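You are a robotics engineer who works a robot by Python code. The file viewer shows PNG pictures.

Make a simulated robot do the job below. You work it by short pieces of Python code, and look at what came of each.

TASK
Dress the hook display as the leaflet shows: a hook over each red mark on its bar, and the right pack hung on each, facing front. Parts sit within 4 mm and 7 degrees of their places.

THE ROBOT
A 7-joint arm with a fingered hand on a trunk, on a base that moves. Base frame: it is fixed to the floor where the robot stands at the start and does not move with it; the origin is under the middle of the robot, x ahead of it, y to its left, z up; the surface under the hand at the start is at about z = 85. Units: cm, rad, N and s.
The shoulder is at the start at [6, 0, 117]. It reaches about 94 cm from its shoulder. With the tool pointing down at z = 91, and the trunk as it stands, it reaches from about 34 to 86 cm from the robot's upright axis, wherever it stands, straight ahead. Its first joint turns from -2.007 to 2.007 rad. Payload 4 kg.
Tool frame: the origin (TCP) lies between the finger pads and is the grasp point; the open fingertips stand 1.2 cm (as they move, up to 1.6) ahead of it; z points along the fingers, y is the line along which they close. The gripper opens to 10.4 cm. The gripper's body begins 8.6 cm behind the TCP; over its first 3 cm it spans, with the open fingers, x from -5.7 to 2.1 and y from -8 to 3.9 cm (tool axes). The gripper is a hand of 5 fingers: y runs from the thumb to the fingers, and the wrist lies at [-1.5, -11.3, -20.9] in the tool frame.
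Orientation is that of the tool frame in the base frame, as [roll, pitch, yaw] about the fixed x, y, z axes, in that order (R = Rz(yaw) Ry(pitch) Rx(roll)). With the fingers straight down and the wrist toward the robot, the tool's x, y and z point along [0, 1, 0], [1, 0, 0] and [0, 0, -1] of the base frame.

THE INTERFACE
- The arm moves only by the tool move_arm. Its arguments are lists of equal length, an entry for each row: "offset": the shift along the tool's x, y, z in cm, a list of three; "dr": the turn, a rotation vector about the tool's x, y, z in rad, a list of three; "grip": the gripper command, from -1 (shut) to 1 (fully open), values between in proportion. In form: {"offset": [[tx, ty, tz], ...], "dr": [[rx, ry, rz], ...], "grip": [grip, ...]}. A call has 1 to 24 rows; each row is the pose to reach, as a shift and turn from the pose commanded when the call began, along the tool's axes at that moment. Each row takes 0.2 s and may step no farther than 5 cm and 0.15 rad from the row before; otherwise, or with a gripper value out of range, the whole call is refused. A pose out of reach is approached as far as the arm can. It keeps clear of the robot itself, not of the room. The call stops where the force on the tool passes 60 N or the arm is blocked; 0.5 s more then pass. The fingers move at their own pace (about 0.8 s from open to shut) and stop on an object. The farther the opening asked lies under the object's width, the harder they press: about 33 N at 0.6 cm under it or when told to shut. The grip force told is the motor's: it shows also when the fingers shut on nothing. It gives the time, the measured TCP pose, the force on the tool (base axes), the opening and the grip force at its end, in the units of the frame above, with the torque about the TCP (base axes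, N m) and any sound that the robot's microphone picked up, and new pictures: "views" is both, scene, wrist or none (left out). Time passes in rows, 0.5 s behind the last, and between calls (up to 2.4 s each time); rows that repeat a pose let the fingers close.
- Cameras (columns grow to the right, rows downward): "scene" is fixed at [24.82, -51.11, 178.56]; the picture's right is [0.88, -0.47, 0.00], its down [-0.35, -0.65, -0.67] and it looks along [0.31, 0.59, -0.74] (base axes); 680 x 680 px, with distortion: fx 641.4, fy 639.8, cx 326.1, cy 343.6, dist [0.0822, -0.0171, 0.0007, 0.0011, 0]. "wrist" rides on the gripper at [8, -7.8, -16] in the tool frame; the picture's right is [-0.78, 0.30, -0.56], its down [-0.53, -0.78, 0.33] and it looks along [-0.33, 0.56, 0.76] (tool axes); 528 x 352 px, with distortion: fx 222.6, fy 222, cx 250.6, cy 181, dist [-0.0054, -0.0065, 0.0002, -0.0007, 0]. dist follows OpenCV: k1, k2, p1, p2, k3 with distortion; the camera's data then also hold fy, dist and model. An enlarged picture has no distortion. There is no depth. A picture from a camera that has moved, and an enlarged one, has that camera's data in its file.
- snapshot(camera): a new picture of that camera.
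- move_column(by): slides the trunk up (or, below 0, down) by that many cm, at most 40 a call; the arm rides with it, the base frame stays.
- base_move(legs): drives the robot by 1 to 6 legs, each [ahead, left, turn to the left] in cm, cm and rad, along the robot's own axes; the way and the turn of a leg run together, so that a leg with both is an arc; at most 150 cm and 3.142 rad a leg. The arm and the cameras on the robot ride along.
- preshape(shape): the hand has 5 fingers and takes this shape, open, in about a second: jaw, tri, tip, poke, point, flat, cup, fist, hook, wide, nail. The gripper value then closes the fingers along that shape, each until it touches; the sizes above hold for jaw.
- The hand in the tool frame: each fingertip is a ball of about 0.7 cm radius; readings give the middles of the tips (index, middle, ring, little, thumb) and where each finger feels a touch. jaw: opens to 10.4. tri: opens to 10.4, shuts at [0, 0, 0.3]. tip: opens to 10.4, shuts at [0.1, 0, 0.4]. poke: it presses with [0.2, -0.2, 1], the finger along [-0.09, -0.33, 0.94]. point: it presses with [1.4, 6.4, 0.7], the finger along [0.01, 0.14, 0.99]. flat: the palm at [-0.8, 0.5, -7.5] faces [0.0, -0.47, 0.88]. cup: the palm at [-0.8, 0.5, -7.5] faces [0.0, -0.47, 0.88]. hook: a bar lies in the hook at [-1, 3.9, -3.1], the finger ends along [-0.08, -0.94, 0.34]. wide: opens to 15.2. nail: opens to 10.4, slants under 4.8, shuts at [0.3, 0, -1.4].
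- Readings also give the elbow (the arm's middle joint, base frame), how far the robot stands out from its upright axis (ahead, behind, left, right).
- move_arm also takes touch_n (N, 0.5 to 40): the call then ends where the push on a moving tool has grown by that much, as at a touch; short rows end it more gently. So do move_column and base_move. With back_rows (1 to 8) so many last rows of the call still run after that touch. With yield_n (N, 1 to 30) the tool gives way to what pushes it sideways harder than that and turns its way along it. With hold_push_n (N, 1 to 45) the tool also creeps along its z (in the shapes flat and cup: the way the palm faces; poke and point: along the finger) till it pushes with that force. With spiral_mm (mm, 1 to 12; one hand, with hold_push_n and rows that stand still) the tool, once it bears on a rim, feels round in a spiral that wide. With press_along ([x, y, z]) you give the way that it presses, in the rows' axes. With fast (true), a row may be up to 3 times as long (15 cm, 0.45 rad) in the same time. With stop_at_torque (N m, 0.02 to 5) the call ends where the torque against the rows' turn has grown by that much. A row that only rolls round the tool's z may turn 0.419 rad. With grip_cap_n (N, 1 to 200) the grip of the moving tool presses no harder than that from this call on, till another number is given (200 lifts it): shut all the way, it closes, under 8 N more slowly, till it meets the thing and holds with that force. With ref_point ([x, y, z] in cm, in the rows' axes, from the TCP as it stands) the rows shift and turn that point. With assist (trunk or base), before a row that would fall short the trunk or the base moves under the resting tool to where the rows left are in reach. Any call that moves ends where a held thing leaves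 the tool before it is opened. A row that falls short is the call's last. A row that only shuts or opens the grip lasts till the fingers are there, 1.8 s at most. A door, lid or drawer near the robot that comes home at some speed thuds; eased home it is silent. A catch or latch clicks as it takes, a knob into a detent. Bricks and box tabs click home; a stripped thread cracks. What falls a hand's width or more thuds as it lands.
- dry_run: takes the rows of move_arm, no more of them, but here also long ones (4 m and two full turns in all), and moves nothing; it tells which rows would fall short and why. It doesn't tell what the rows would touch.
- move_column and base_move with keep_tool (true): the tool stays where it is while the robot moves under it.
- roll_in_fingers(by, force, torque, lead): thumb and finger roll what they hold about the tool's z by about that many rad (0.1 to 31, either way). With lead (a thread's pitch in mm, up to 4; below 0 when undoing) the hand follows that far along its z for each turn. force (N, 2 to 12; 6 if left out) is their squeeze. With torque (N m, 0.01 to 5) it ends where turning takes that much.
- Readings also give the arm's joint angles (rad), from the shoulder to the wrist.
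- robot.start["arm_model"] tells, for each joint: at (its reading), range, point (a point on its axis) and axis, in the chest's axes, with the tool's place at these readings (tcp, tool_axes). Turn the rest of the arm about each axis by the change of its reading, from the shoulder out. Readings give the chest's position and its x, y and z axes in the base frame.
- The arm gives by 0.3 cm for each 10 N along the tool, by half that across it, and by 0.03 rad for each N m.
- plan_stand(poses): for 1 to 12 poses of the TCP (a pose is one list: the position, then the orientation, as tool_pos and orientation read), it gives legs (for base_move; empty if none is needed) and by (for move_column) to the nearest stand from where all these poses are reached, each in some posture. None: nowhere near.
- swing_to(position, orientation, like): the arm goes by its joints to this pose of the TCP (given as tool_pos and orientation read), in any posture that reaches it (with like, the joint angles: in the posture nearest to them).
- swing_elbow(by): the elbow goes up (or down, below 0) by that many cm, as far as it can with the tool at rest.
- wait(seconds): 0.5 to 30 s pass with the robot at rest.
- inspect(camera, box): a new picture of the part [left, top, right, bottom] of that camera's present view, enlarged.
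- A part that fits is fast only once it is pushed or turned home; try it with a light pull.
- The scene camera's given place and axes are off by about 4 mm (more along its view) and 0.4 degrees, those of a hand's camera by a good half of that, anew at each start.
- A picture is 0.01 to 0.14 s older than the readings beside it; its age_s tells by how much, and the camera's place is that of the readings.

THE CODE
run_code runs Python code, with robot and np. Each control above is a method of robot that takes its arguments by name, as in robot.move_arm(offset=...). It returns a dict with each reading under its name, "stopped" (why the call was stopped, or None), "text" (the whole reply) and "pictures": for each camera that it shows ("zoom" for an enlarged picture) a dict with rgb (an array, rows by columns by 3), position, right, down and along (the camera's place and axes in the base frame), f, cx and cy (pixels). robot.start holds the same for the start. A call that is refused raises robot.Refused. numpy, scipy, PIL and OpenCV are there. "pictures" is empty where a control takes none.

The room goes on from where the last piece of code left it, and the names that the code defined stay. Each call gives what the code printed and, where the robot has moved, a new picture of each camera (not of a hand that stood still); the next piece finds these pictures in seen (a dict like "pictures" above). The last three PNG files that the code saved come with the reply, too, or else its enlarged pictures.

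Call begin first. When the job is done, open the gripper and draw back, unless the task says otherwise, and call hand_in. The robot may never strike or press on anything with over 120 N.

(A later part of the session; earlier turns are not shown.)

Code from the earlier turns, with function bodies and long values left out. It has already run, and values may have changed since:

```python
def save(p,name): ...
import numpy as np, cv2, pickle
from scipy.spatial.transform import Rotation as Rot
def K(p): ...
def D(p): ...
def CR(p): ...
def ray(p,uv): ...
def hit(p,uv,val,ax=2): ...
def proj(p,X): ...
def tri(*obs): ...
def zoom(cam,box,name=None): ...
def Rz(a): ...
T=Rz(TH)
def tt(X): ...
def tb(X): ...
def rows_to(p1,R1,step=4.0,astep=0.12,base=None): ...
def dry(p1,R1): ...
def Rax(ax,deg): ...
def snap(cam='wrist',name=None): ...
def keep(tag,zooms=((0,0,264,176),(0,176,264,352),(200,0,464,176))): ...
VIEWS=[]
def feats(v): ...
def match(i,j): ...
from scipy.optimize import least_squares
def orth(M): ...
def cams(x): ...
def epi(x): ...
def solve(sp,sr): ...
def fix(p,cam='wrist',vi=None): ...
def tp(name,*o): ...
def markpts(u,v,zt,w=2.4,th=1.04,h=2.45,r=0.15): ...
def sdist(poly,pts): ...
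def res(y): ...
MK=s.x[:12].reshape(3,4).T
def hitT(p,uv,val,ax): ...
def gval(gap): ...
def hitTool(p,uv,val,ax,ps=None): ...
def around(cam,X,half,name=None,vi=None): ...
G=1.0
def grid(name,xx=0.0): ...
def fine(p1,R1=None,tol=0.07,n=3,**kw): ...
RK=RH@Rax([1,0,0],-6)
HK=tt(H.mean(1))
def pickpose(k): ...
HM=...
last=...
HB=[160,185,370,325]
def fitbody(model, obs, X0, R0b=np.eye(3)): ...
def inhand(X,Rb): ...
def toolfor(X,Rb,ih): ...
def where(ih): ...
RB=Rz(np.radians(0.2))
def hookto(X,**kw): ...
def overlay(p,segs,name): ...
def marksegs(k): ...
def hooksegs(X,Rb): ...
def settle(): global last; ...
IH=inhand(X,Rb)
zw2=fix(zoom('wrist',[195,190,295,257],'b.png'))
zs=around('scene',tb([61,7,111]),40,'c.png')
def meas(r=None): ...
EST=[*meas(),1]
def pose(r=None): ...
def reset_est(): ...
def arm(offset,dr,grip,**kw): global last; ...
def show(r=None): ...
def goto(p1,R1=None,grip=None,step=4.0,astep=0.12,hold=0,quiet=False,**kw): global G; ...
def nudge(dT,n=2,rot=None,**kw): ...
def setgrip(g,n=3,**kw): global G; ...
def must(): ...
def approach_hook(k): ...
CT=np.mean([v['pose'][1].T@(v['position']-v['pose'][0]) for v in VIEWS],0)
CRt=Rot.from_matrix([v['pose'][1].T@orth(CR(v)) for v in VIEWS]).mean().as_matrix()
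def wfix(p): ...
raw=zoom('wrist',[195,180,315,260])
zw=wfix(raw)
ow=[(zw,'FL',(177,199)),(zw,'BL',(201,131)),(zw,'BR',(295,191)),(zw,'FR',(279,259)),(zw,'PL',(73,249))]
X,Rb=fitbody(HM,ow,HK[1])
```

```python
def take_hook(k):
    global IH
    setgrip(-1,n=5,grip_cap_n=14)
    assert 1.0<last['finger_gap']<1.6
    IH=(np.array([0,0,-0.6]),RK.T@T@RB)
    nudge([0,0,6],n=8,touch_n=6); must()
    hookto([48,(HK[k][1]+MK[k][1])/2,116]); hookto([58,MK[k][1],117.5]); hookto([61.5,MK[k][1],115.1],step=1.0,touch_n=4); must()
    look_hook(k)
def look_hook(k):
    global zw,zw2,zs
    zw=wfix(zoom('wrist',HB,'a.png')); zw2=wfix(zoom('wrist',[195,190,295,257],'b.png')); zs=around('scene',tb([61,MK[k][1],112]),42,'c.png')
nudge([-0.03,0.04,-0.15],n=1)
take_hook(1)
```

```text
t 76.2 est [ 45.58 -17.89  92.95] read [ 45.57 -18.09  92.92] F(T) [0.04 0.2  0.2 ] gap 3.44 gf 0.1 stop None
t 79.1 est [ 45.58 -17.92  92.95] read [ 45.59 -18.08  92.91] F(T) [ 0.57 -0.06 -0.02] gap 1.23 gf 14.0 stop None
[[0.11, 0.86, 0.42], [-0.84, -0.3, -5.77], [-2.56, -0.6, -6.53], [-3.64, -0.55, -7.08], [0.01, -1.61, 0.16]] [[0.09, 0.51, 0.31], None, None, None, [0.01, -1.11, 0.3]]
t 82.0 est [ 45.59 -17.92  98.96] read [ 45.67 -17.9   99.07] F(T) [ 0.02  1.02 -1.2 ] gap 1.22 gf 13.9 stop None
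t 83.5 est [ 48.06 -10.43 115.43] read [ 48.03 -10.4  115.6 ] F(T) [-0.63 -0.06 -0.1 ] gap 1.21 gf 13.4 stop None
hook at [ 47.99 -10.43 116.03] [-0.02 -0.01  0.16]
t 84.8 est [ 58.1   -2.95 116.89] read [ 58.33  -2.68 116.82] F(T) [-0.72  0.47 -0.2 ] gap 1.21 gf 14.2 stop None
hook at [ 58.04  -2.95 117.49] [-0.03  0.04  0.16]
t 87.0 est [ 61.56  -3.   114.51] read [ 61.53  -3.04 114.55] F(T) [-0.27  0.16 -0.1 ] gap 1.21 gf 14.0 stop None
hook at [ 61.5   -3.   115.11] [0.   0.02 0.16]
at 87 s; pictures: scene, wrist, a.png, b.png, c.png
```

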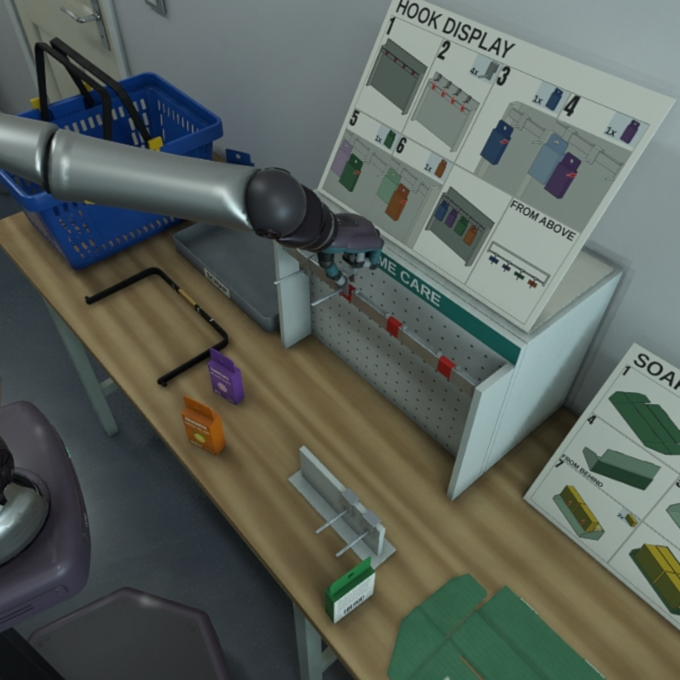

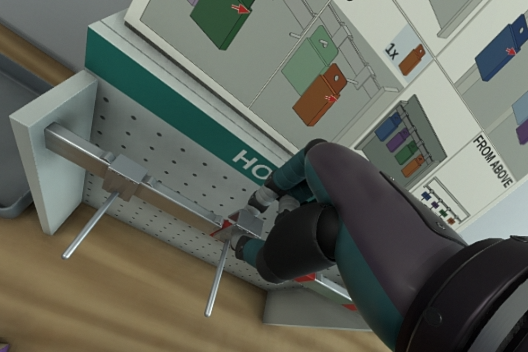

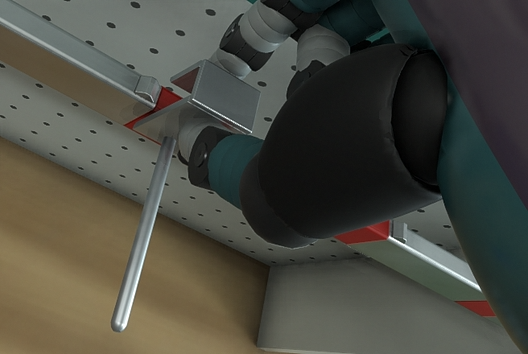

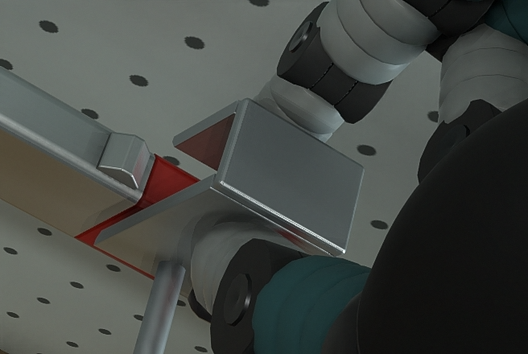

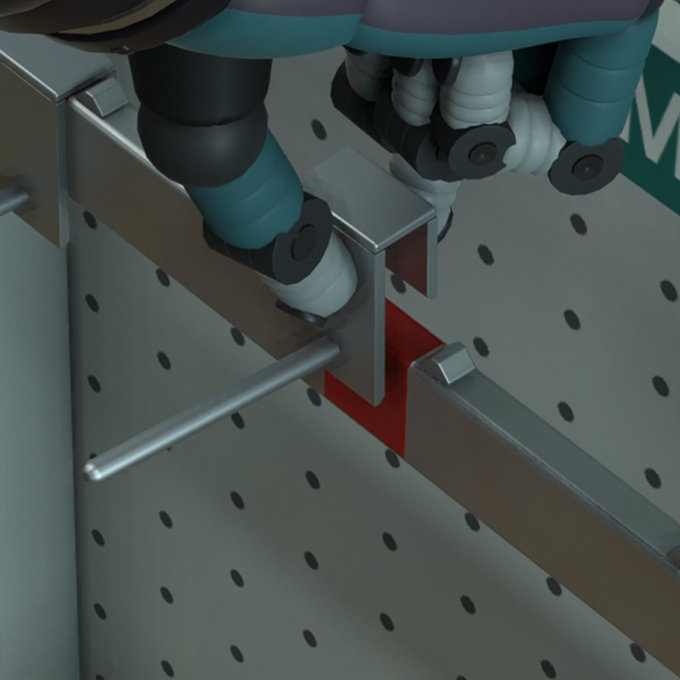

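```python
def register(ps,obs):
    # obs: (pic, table point, uv); shift all pics by one translation (weak prior)
    def f(d):
        out=[d/0.15*0.02]
        for p,X,uv in obs:
            X=tb(X); out.append((proj(p,X-d)[0]-uv)*np.linalg.norm(X-p['position'])/p['f'])
        return np.concatenate(out)
    d=least_squares(f,np.zeros(3)).x; print('cam shift',tt(d))
    return [dict(p,position=p['position']+d) for p in ps]
def fit_at_mark(k,w2,tipw,sc_,mBL,mTB):
    u,v,z=MK[k]
    a,b=register([zw,zw2],[(zw2,[u-.5,v+1.12,z-2.45],mBL),(zw2,[u+.47,v+1.12,z-0.04],mTB)])
    ow=[(b,n,uv) for n,uv in zip(['FL','BL','BR','FR','PL'],w2)]+[(a,'tip',tipw)]
    os_=[(zs,n,uv) for n,uv in zip(['tip','root','PR','FR','BR','BL'],sc_) if uv]
    X,Rb=fitbody(HM,ow+os_,tt(pose()[0])); print('to go',np.r_[u,v]-X[:2]); return X,Rb
X,Rb=fit_at_mark(1,[(220,182),(246,99),(363,167),(344,252),(93,245)],(119,324),[(94,470),(334,349),(376,405),(375,249),(437,211),(347,147)],(75,237),(155,154))
```

```text
cam shift [0.08 0.02 0.09]
fit T [ 61.52  -2.84 115.29] rot deg [-0.42 -0.28  0.96] res 0.0647627513710492
to go [ 0.48 -0.15]
at 87 s; pictures: none, as the robot has not moved
```

```python
def seat(k,X):
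    d=MK[k][:2]-X[:2]
    nudge([d[0]-0.02,d[1],114.8-X[2]],n=3,touch_n=3); must()
    nudge([0,0,-2.7],n=10,touch_n=4); 
    setgrip(G,n=3)
    look_hook(k)
seat(1,X)
```

```text
t 88.1 est [ 62.04  -3.16 114.03] read [ 62.13  -3.16 114.08] F(T) [ 0.02 -0.82 -0.5 ] gap 1.21 gf 14.7 stop None
t 90.5 est [ 62.05  -3.17 111.33] read [ 62.09  -3.23 111.35] F(T) [0.49 0.81 1.7 ] gap 1.21 gf 15.0 stop None
t 91.1 est [ 62.05  -3.18 111.33] read [ 62.07  -3.23 111.34] F(T) [1.87 0.4  2.15] gap 1.22 gf 14.1 stop None
[[0.1, 1.02, 0.32], [-0.89, -0.14, -5.81], [-2.49, -0.46, -6.48], [-3.71, -0.52, -7.12], [0.12, -1.52, 0.18]] [[0.08, 0.56, 0.33], None, None, None, [0.09, -1.0, 0.22]]
at 91 s; pictures: scene, wrist, a.png, b.png, c.png
```

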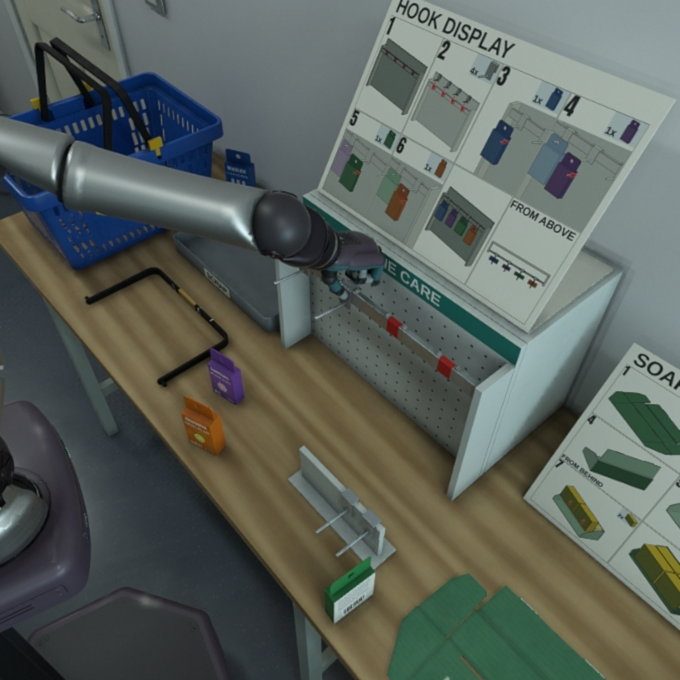

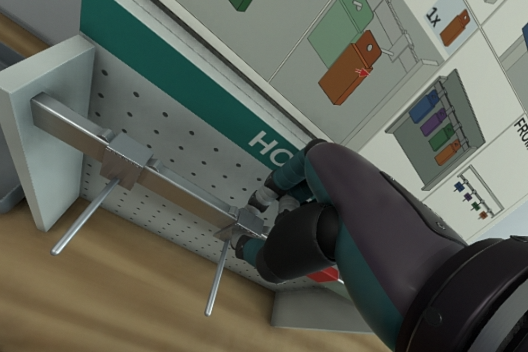

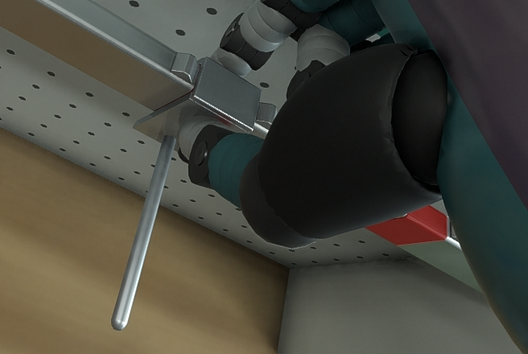

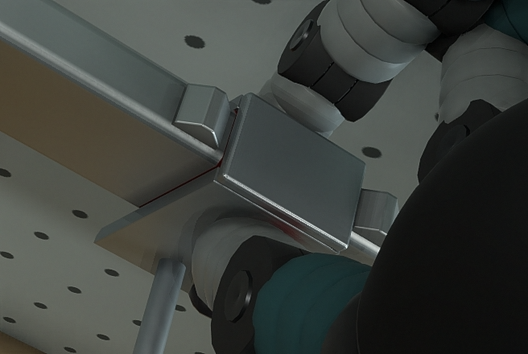

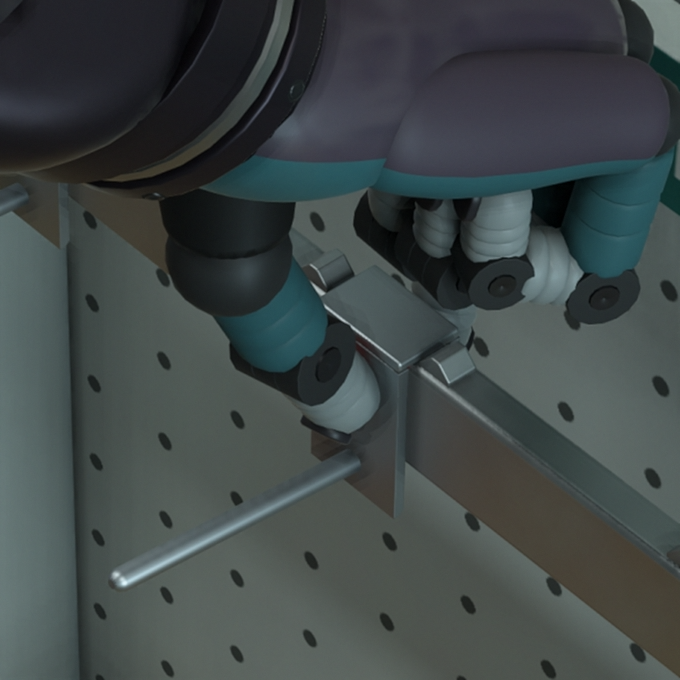

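```python
def release_hook(k,dv=0):
    nudge([0,dv,-0.15],n=2,touch_n=5)
    setgrip(gval(2.8))
    nudge([-0.3,0,3],n=3,touch_n=5); must(); nudge([-5,0,4])
    zs=around('scene',tb([61,MK[k][1],111]),42)
    overlay(zs,hooksegs(np.r_[MK[k][:2],112.3],RB),'c.png')
def approach_hook(k):
    goto(tb([48,tt(pose()[0])[1]-3,117]),RK,grip=gval(3.2))
    goto(pickpose(k)+[0,0,10],RK); goto(pickpose(k)+[0,0,3],RK)
    goto(pickpose(k)+[0,0,-0.1],RK,step=1.0,touch_n=4); must()
    zw=wfix(zoom('wrist',[195,180,315,260]))
    overlay(zw,hooksegs(HK[k],RB),'a.png'); return zw
release_hook(1,0.04)
zw=approach_hook(2)
```

```text
t 91.7 est [ 62.05  -3.15 111.21] read [ 62.08  -3.23 111.33] F(T) [ 1.51 -0.13  2.9 ] gap 1.22 gf 13.7 stop None
t 93.3 est [ 62.05  -3.15 111.21] read [ 62.01  -3.14 111.26] F(T) [ 0.16 -0.15  1.08] gap 2.79 gf 0.0 stop None
[[-0.02, 2.12, 0.37], [-0.72, -0.45, -4.75], [-2.47, -0.65, -5.64], [-3.64, -0.81, -6.2], [0.06, -2.13, 0.34]] None
t 95.0 est [ 61.75  -3.16 114.2 ] read [ 61.75  -3.22 114.13] F(T) [0.46 1.13 0.7 ] gap 2.79 gf 0.0 stop None
t 96.0 est [ 56.76  -3.17 118.18] read [ 56.82  -3.23 118.07] F(T) [-0.34 -0.13 -0.6 ] gap 2.79 gf 0.0 stop None
t 97.3 est [ 48.04  -6.19 117.01] read [ 48.26  -6.28 117.06] F(T) [-0.31 -0.03  0.2 ] gap 3.15 gf 0.1 stop None
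t 99.7 est [ 45.63 -22.37 103.12] read [ 45.8  -22.38 103.38] F(T) [ 0.23 -0.36  0.4 ] gap 3.15 gf 0.1 stop None
t 100.8 est [ 45.6  -22.38  96.1 ] read [ 45.64 -22.41  96.22] F(T) [ 0.03 -0.31 -0.3 ] gap 3.15 gf 0.0 stop None
t 102.5 est [ 45.6  -22.38  92.97] read [ 45.58 -22.4   92.95] F(T) [-0.37  0.18  0.5 ] gap 3.15 gf 0.1 stop None
at 102 s; pictures: scene, wrist, c.png, a.png
```

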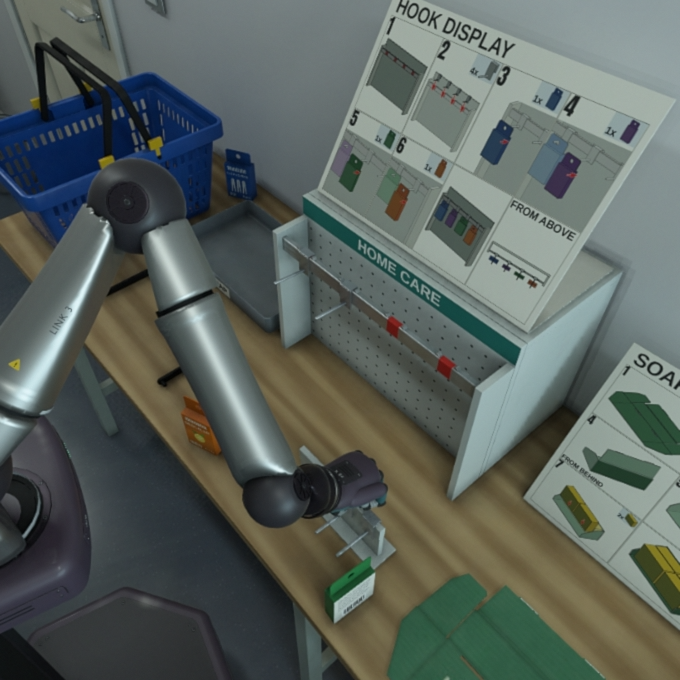

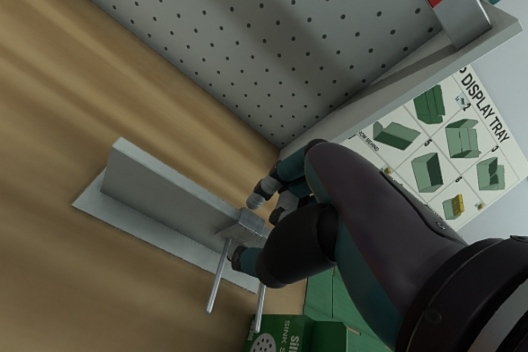

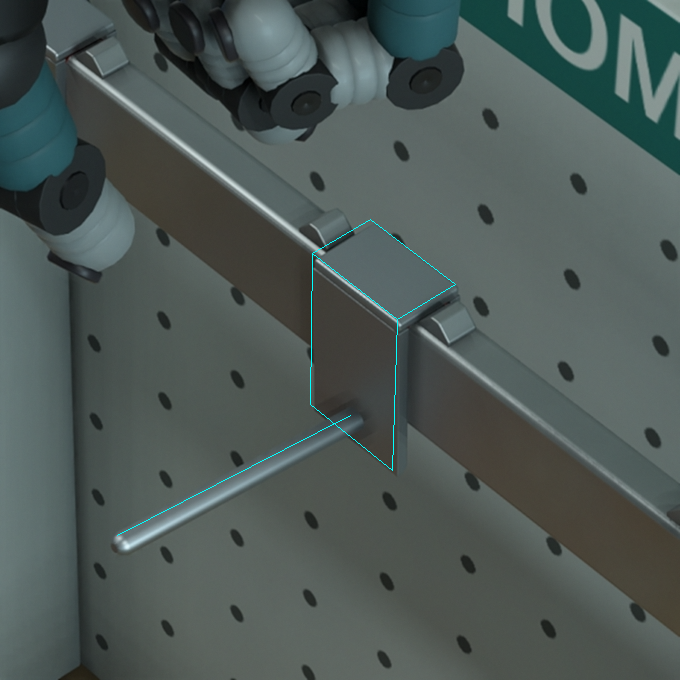

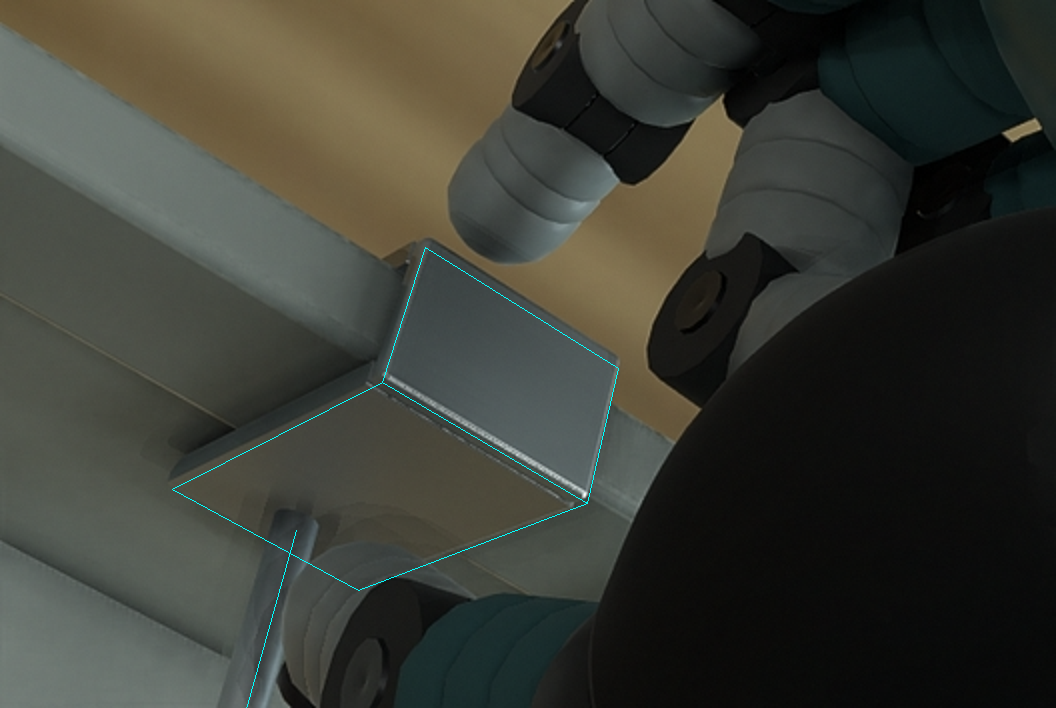

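```python
nudge([0.15,0,0],n=1)
take_hook(2)
```

```text
t 103.4 est [ 45.75 -22.38  92.97] read [ 45.75 -22.42  92.96] F(T) [0.85 0.12 0.3 ] gap 3.15 gf 0.0 stop None
t 106.2 est [ 45.74 -22.39  92.96] read [ 45.73 -22.43  92.9 ] F(T) [ 0.04 -0.53  0.05] gap 0.97 gf 14.5 stop None
[[0.13, 0.86, 0.36], [-0.85, -0.3, -5.88], [-2.51, -0.55, -6.54], [-3.63, -0.6, -7.06], [0.0, -1.63, 0.3]] [[0.06, 0.48, 0.26], None, None, None, [0.03, -1.11, 0.3]]
Traceback (most recent call last):
  File "code38", line 3, in <module>
    take_hook(2)
    ~~~~~~~~~^^^
  File "code34", line 5, in take_hook
    assert 1.0<last['finger_gap']<1.6
           ^^^^^^^^^^^^^^^^^^^^^^^^^^
AssertionError
at 106 s; pictures: scene, wrist
```

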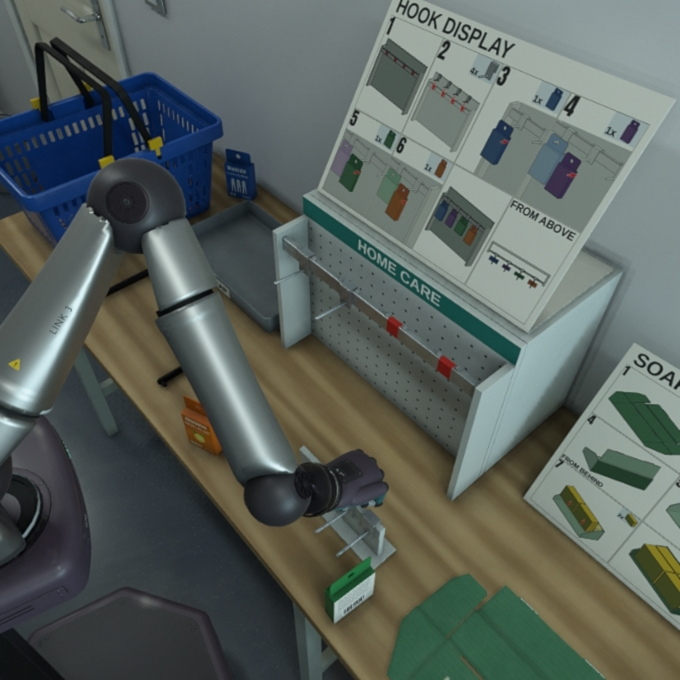

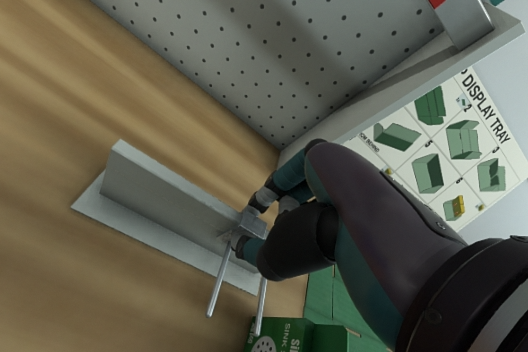

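```python
def carry_hook(k):
    global IH
    IH=(np.array([0,-0.2,-0.65]),RK.T@T@RB)
    nudge([0,0,6],n=8,touch_n=6); must()
    hookto([48,(HK[k][1]+MK[k][1])/2,116]); hookto([58,MK[k][1],117.5]); hookto([61.5,MK[k][1],115.1],step=1.0,touch_n=4); must()
    look_hook(k)
carry_hook(2)
```

```text
t 109.1 est [ 45.74 -22.4   98.96] read [ 45.73 -22.47  98.98] F(T) [-0.65 -0.16 -0.5 ] gap 0.92 gf 13.9 stop None
t 110.6 est [ 48.25 -17.7  115.35] read [ 48.18 -17.71 115.22] F(T) [-0.23 -1.49  0.  ] gap 0.91 gf 13.8 stop None
hook at [ 47.99 -17.7  115.98] [-0.01  0.01  0.23]
t 111.7 est [ 58.26 -13.04 116.84] read [ 58.2  -13.07 116.64] F(T) [ 0.23 -0.36 -0.8 ] gap 0.91 gf 13.7 stop None
hook at [ 57.99 -13.04 117.46] [-0.01  0.01  0.23]
t 114.7 est [ 61.76 -13.03 114.46] read [ 61.71 -13.01 114.41] F(T) [-0.36  0.69  0.6 ] gap 0.95 gf 14.4 stop None
hook at [ 61.49 -13.03 115.09] [ 0.03 -0.02  0.16]
at 115 s; pictures: scene, wrist, a.png, b.png, c.png
```

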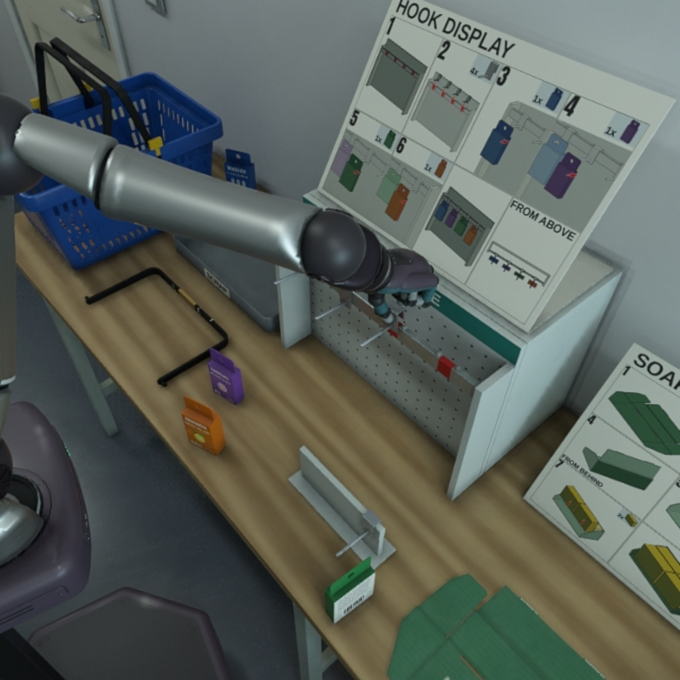

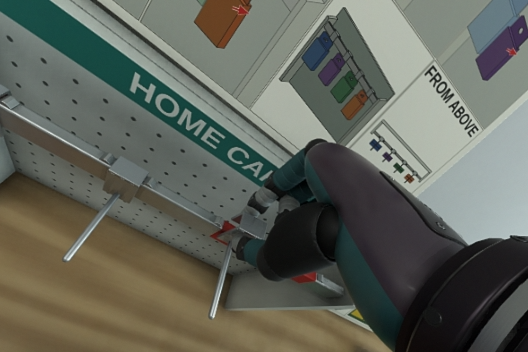

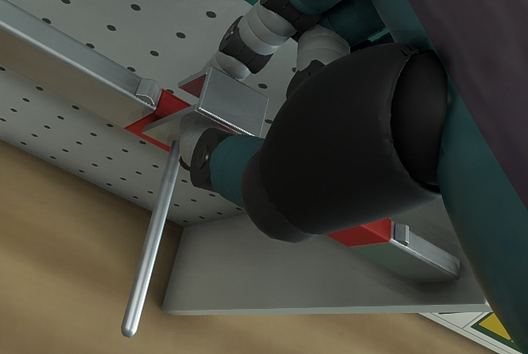

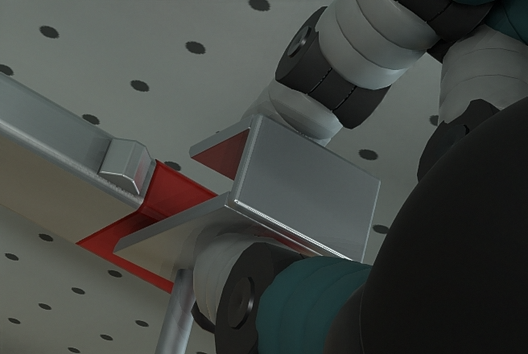

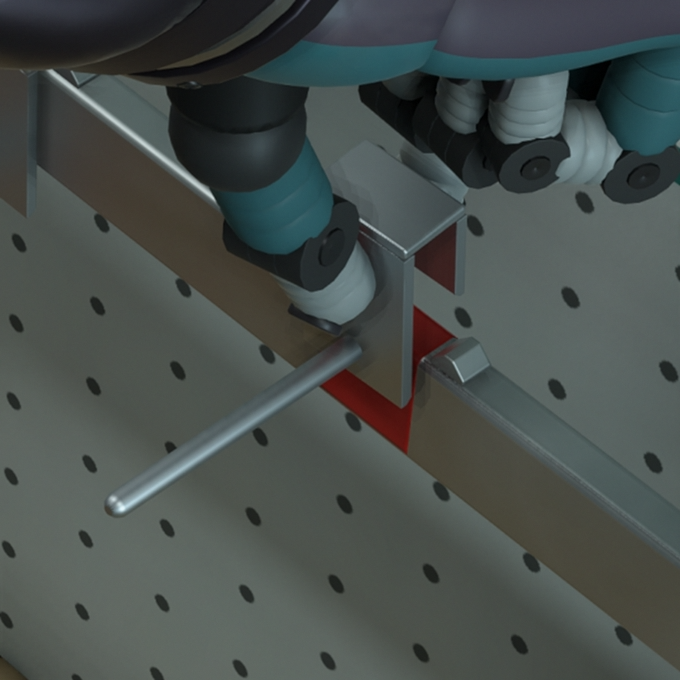

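```python
X,Rb=fit_at_mark(2,[(235,201),(261,117),(380,181),(360,264),(113,253)],(130,329),[(117,504),(355,347),(402,407),(404,252),(466,207),(365,141)],(76,243),(156,159))
print(np.degrees(Rot.from_matrix(Rb).as_rotvec()))
if np.abs(Rot.from_matrix(Rb).as_rotvec()).max()<0.035 and np.abs(MK[2][:2]-X[:2]).max()<0.9: seat(2,X)
```

```text
cam shift [0.02 0.02 0.06]
fit T [ 61.49 -13.12 115.39] rot deg [-1.51 -3.14  2.21] res 0.05571132889799158
to go [0.52 0.09]
[-1.51 -3.14  2.21]
at 115 s; pictures: none, as the robot has not moved
```

```python
IH=inhand(X,Rb)
hookto([61.65,MK[2][1],115.1],step=1.0,astep=0.03,touch_n=3); must()
look_hook(2)
```

```text
t 115.8 est [ 61.88 -12.95 114.16] read [ 61.89 -13.09 114.11] F(T) [-0.22 -0.05 -0.3 ] gap 0.96 gf 14.3 stop None
hook at [ 61.65 -13.06 115.09] [-0.02  0.01  0.22]
at 116 s; pictures: scene, wrist, a.png, b.png, c.png
```

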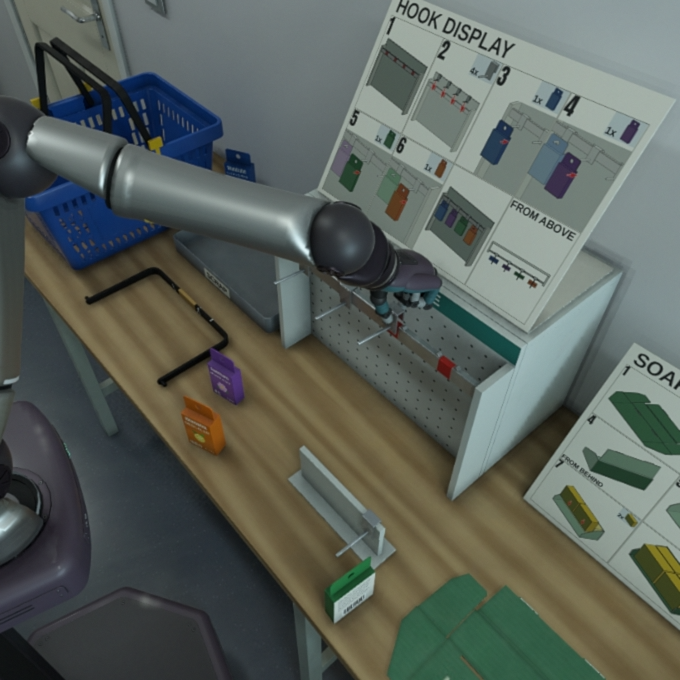

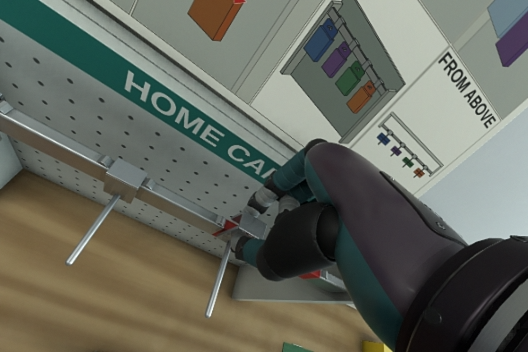

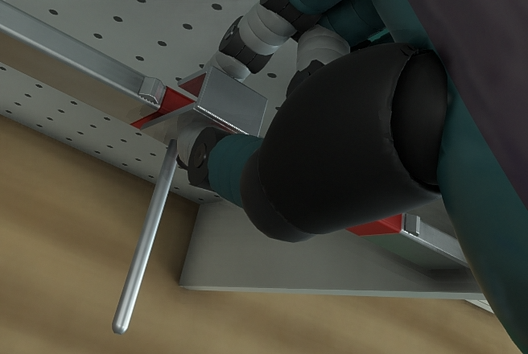

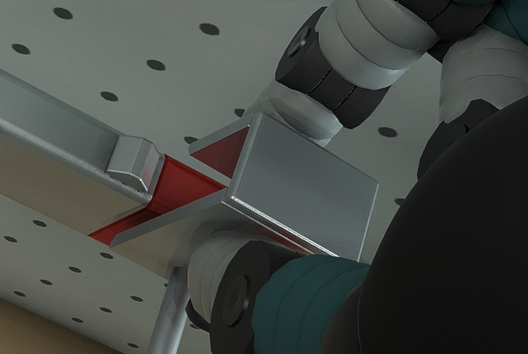

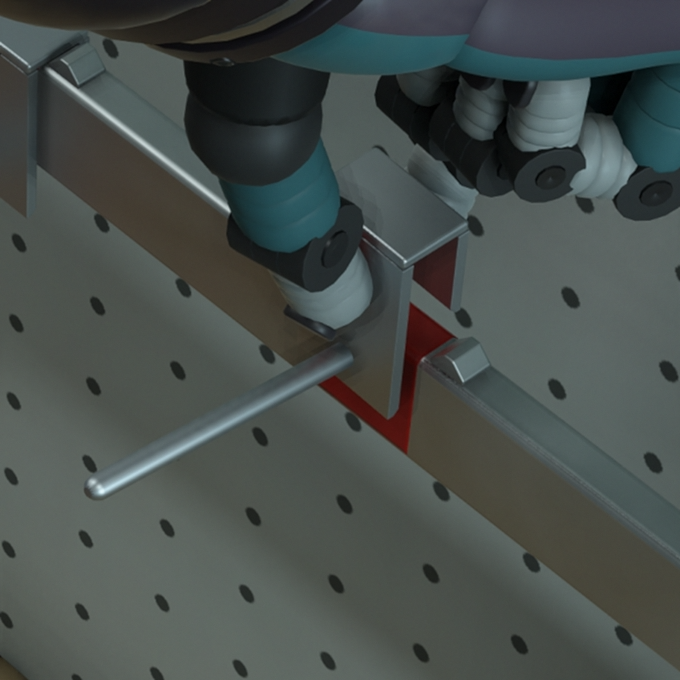

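```python
X,Rb=fit_at_mark(2,[(233,197),(260,115),(378,182),(358,264),(108,246)],(121,327),[(97,487),(347,353),(390,417),(402,266),(468,222),(379,147)],(88,235),(165,155))
```

```text
cam shift [-0.01 -0.1   0.08]
fit T [ 61.62 -13.15 115.1 ] rot deg [ 0.85 -0.43 -1.46] res 0.08055721301118901
to go [0.39 0.11]
at 116 s; pictures: none, as the robot has not moved
```

```python
seat(2,X)
```

```text
t 116.7 est [ 62.22 -12.84 113.89] read [ 62.11 -12.87 114.03] F(T) [-0.94 -0.1   0.  ] gap 0.96 gf 14.0 stop None
t 119.0 est [ 62.23 -12.86 111.22] read [ 62.28 -12.98 111.38] F(T) [-0.71 -0.87  1.5 ] gap 0.91 gf 14.1 stop None
t 119.7 est [ 62.24 -12.88 111.24] read [ 62.29 -12.98 111.37] F(T) [-1.88 -0.53  2.3 ] gap 0.91 gf 14.7 stop None
[[0.24, 0.89, 0.39], [-0.85, -0.15, -5.84], [-2.54, -0.37, -6.51], [-3.63, -0.6, -7.06], [0.14, -1.58, 0.31]] [[0.23, 0.54, 0.4], None, None, None, [0.1, -1.08, 0.28]]
at 120 s; pictures: scene, wrist, a.png, b.png, c.png
```

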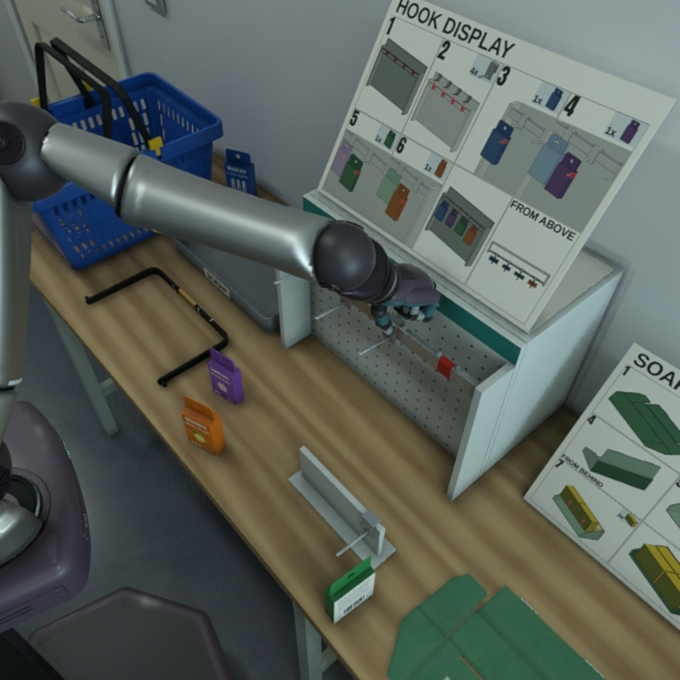

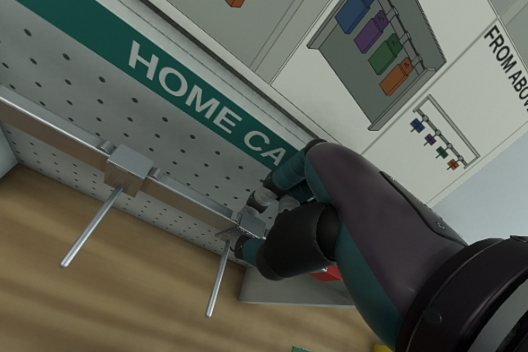

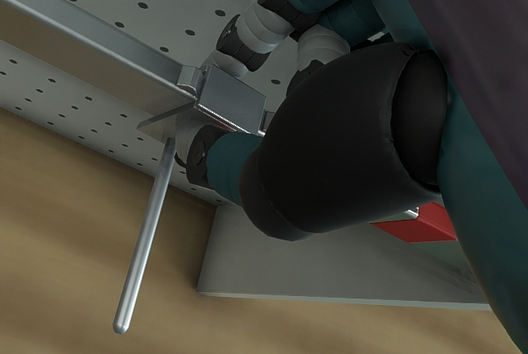

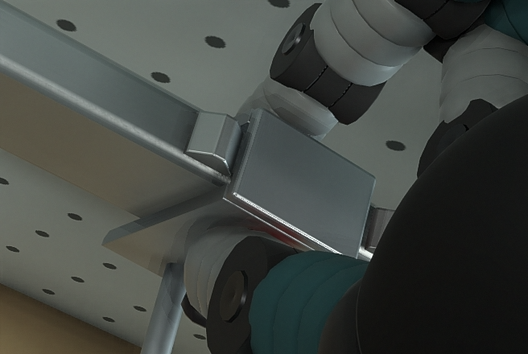

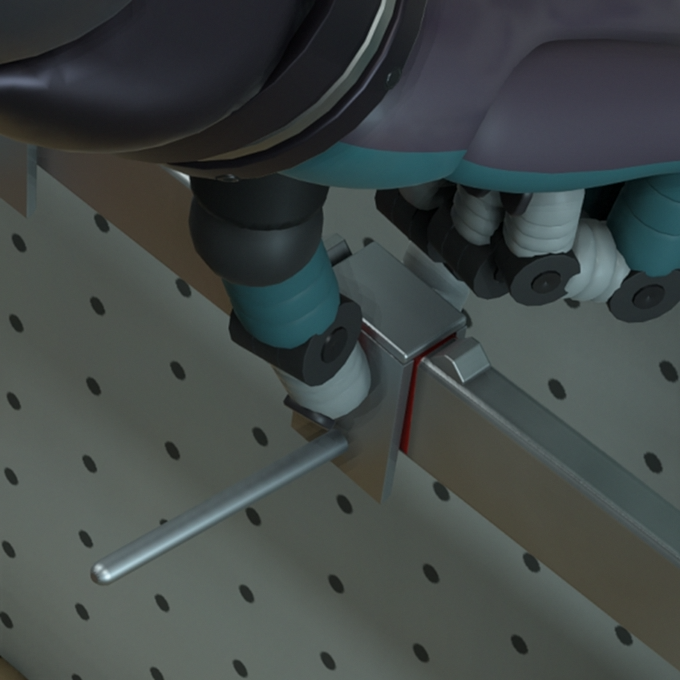

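```python
nudge([0,-0.15,-0.08],n=2,touch_n=5)
release_hook(2,0)
zw=around('wrist',tb([60,MK[2][1],111]),40); overlay(zw,hooksegs(np.r_[MK[2][:2],112.3],RB),'b.png')
```

```text
t 120.3 est [ 62.23 -13.01 111.18] read [ 62.16 -12.86 111.29] F(T) [-0.81  0.49  3.1 ] gap 0.91 gf 13.4 stop None
t 120.9 est [ 62.22 -12.99 111.06] read [ 62.16 -12.88 111.27] F(T) [-0.99  0.63  5.4 ] gap 0.92 gf 14.1 stop None
t 123.3 est [ 62.21 -12.97 111.1 ] read [ 62.16 -12.89 111.31] F(T) [-0.45 -0.01  0.19] gap 2.76 gf 0.1 stop None
[[0.01, 2.13, 0.41], [-0.97, -0.38, -4.78], [-2.52, -0.73, -5.47], [-3.66, -0.74, -6.29], [0.02, -2.17, 0.33]] None
t 125.0 est [ 61.92 -12.98 114.1 ] read [ 61.97 -13.01 114.09] F(T) [-0.54  0.33 -0.7 ] gap 2.76 gf 0.0 stop None
t 125.9 est [ 56.91 -12.98 118.11] read [ 56.89 -12.98 118.16] F(T) [-0.68  0.15 -0.2 ] gap 2.77 gf 0.0 stop None
at 126 s; pictures: scene, wrist, c.png, b.png
```

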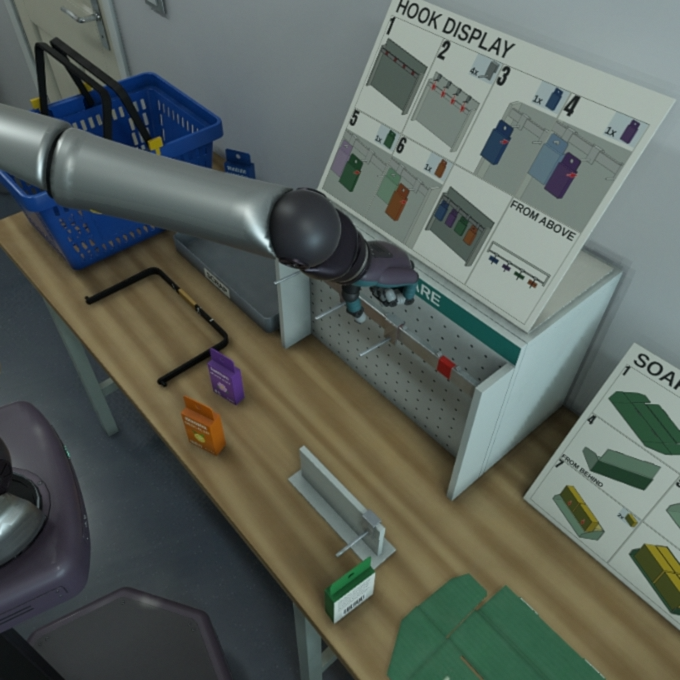

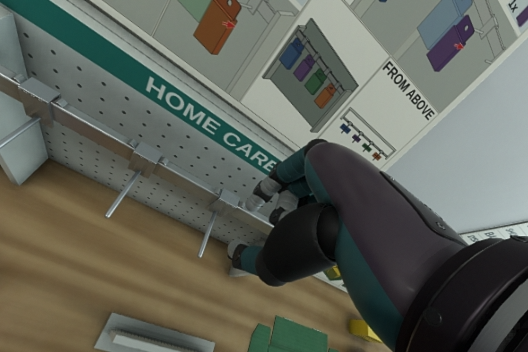

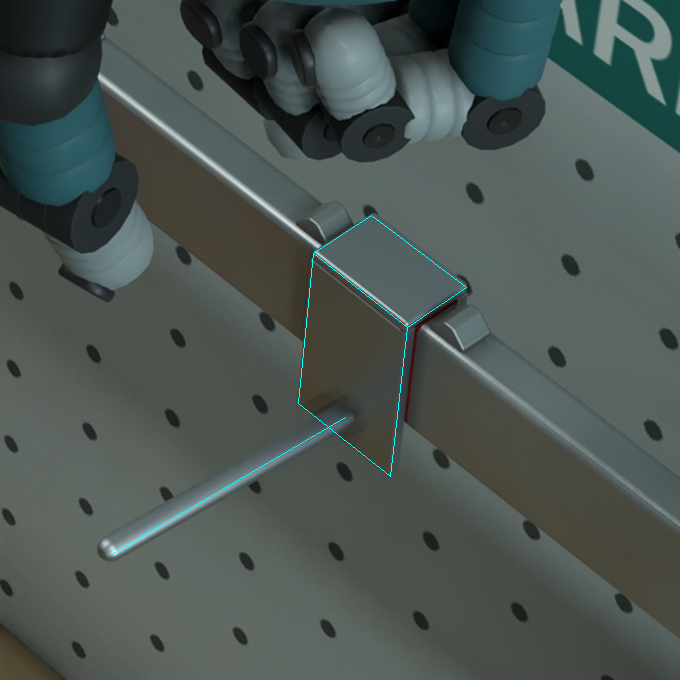

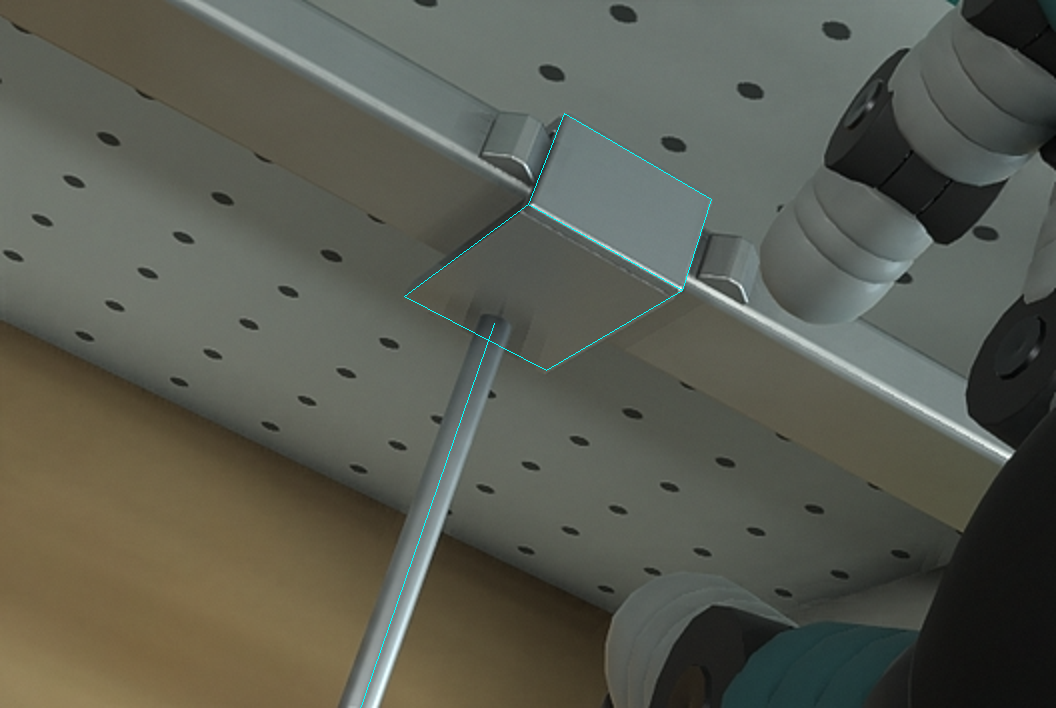

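```python
zw=approach_hook(3)
zs=around('scene',tb([43,-28,93]),60,'b.png')
```

```text
t 127.0 est [ 48.   -15.98 117.  ] read [ 48.01 -16.   116.99] F(T) [-0.69 -0.36 -0.9 ] gap 3.12 gf 0.1 stop None
t 129.1 est [ 45.69 -26.91 103.08] read [ 45.88 -27.06 103.1 ] F(T) [ 0.6  -0.54 -1.4 ] gap 3.12 gf 0.0 stop None
t 130.0 est [ 45.66 -26.87  96.06] read [ 45.71 -26.81  95.94] F(T) [ 0.89  0.31 -0.5 ] gap 3.12 gf 0.0 stop None
t 131.7 est [ 45.65 -26.87  92.96] read [ 45.64 -26.84  92.89] F(T) [ 0.1  0.9 -0.1] gap 3.12 gf 0.0 stop None
at 132 s; pictures: scene, wrist, a.png, b.png
```

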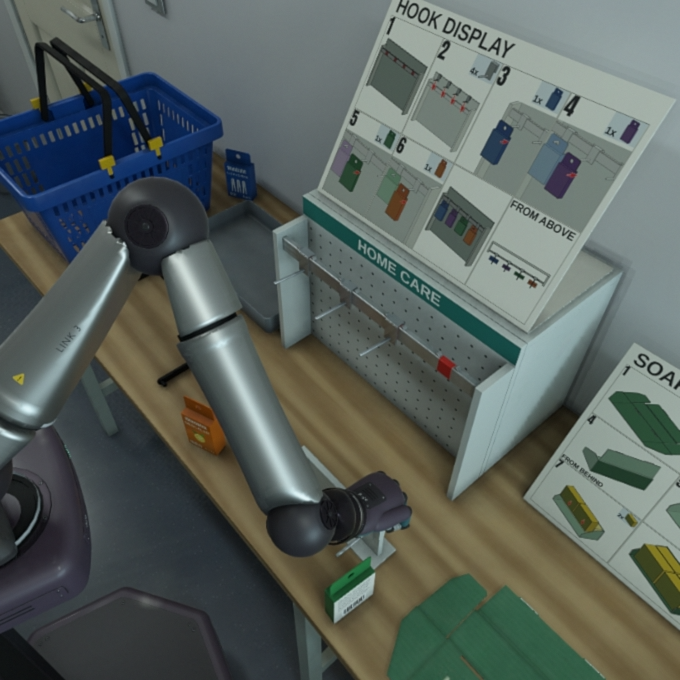

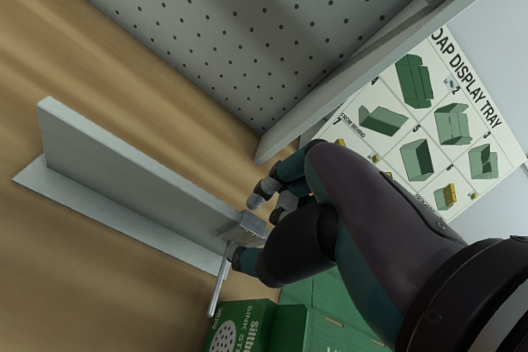

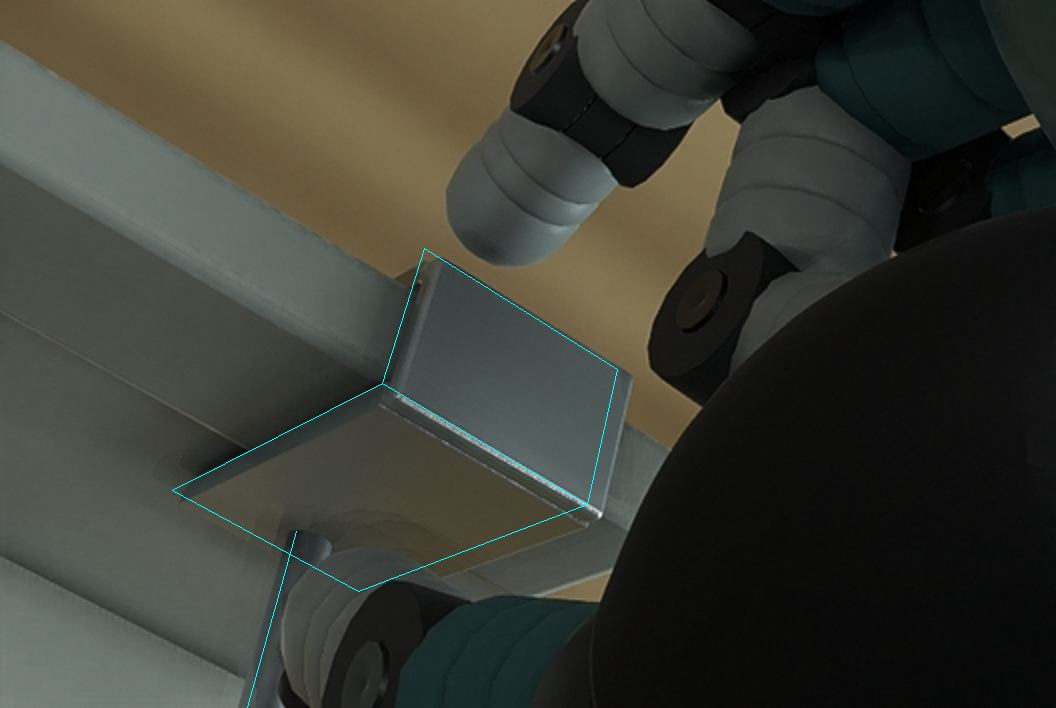

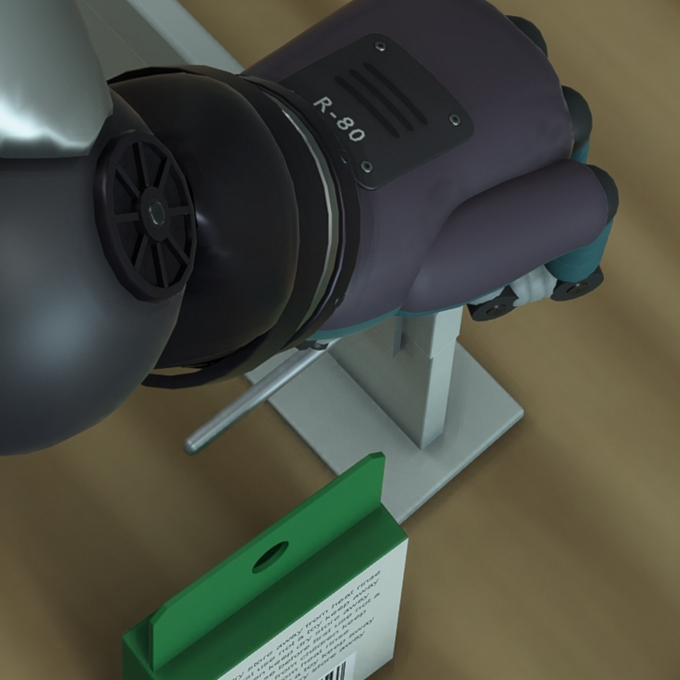

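```python
nudge([0.02,-0.16,0],n=1)
setgrip(-1,n=5,grip_cap_n=16)
assert last['touch'][0] and last['touch'][4]
carry_hook(3)
```

```text
t 132.2 est [ 45.68 -27.    92.94] read [ 45.72 -26.82  92.78] F(T) [ 1.01  0.39 -0.4 ] gap 3.12 gf 0.0 stop None
t 134.6 est [ 45.68 -27.01  92.92] read [ 45.69 -27.06  92.79] F(T) [-0.18  0.1   0.09] gap 1.04 gf 16.3 stop None
[[0.26, 0.99, 0.36], [-0.94, -0.26, -5.82], [-2.52, -0.59, -6.36], [-3.72, -0.64, -7.07], [0.11, -1.44, 0.11]] [[0.2, 0.59, 0.47], None, None, None, [0.14, -0.99, 0.29]]
t 137.5 est [ 45.68 -27.    98.91] read [ 45.7  -26.93  98.85] F(T) [ 0.09  0.39 -0.4 ] gap 0.95 gf 15.6 stop None
t 139.0 est [ 48.25 -24.97 115.36] read [ 48.15 -24.98 115.28] F(T) [-0.6  -0.38 -0.5 ] gap 0.95 gf 16.1 stop None
hook at [ 47.98 -24.97 115.99] [ 0.03 -0.01  0.19]
t 140.2 est [ 58.31 -23.05 116.87] read [ 58.56 -23.   116.84] F(T) [ 0.37 -0.18 -0.6 ] gap 0.95 gf 16.0 stop None
hook at [ 58.04 -23.05 117.49] [ 0.03 -0.01  0.19]
t 142.5 est [ 61.79 -23.05 114.46] read [ 61.92 -23.03 114.38] F(T) [ 0.81  0.43 -0.7 ] gap 0.95 gf 16.0 stop None
hook at [ 61.52 -23.05 115.09] [ 0.03 -0.01  0.19]
at 143 s; pictures: scene, wrist, a.png, b.png, c.png
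```

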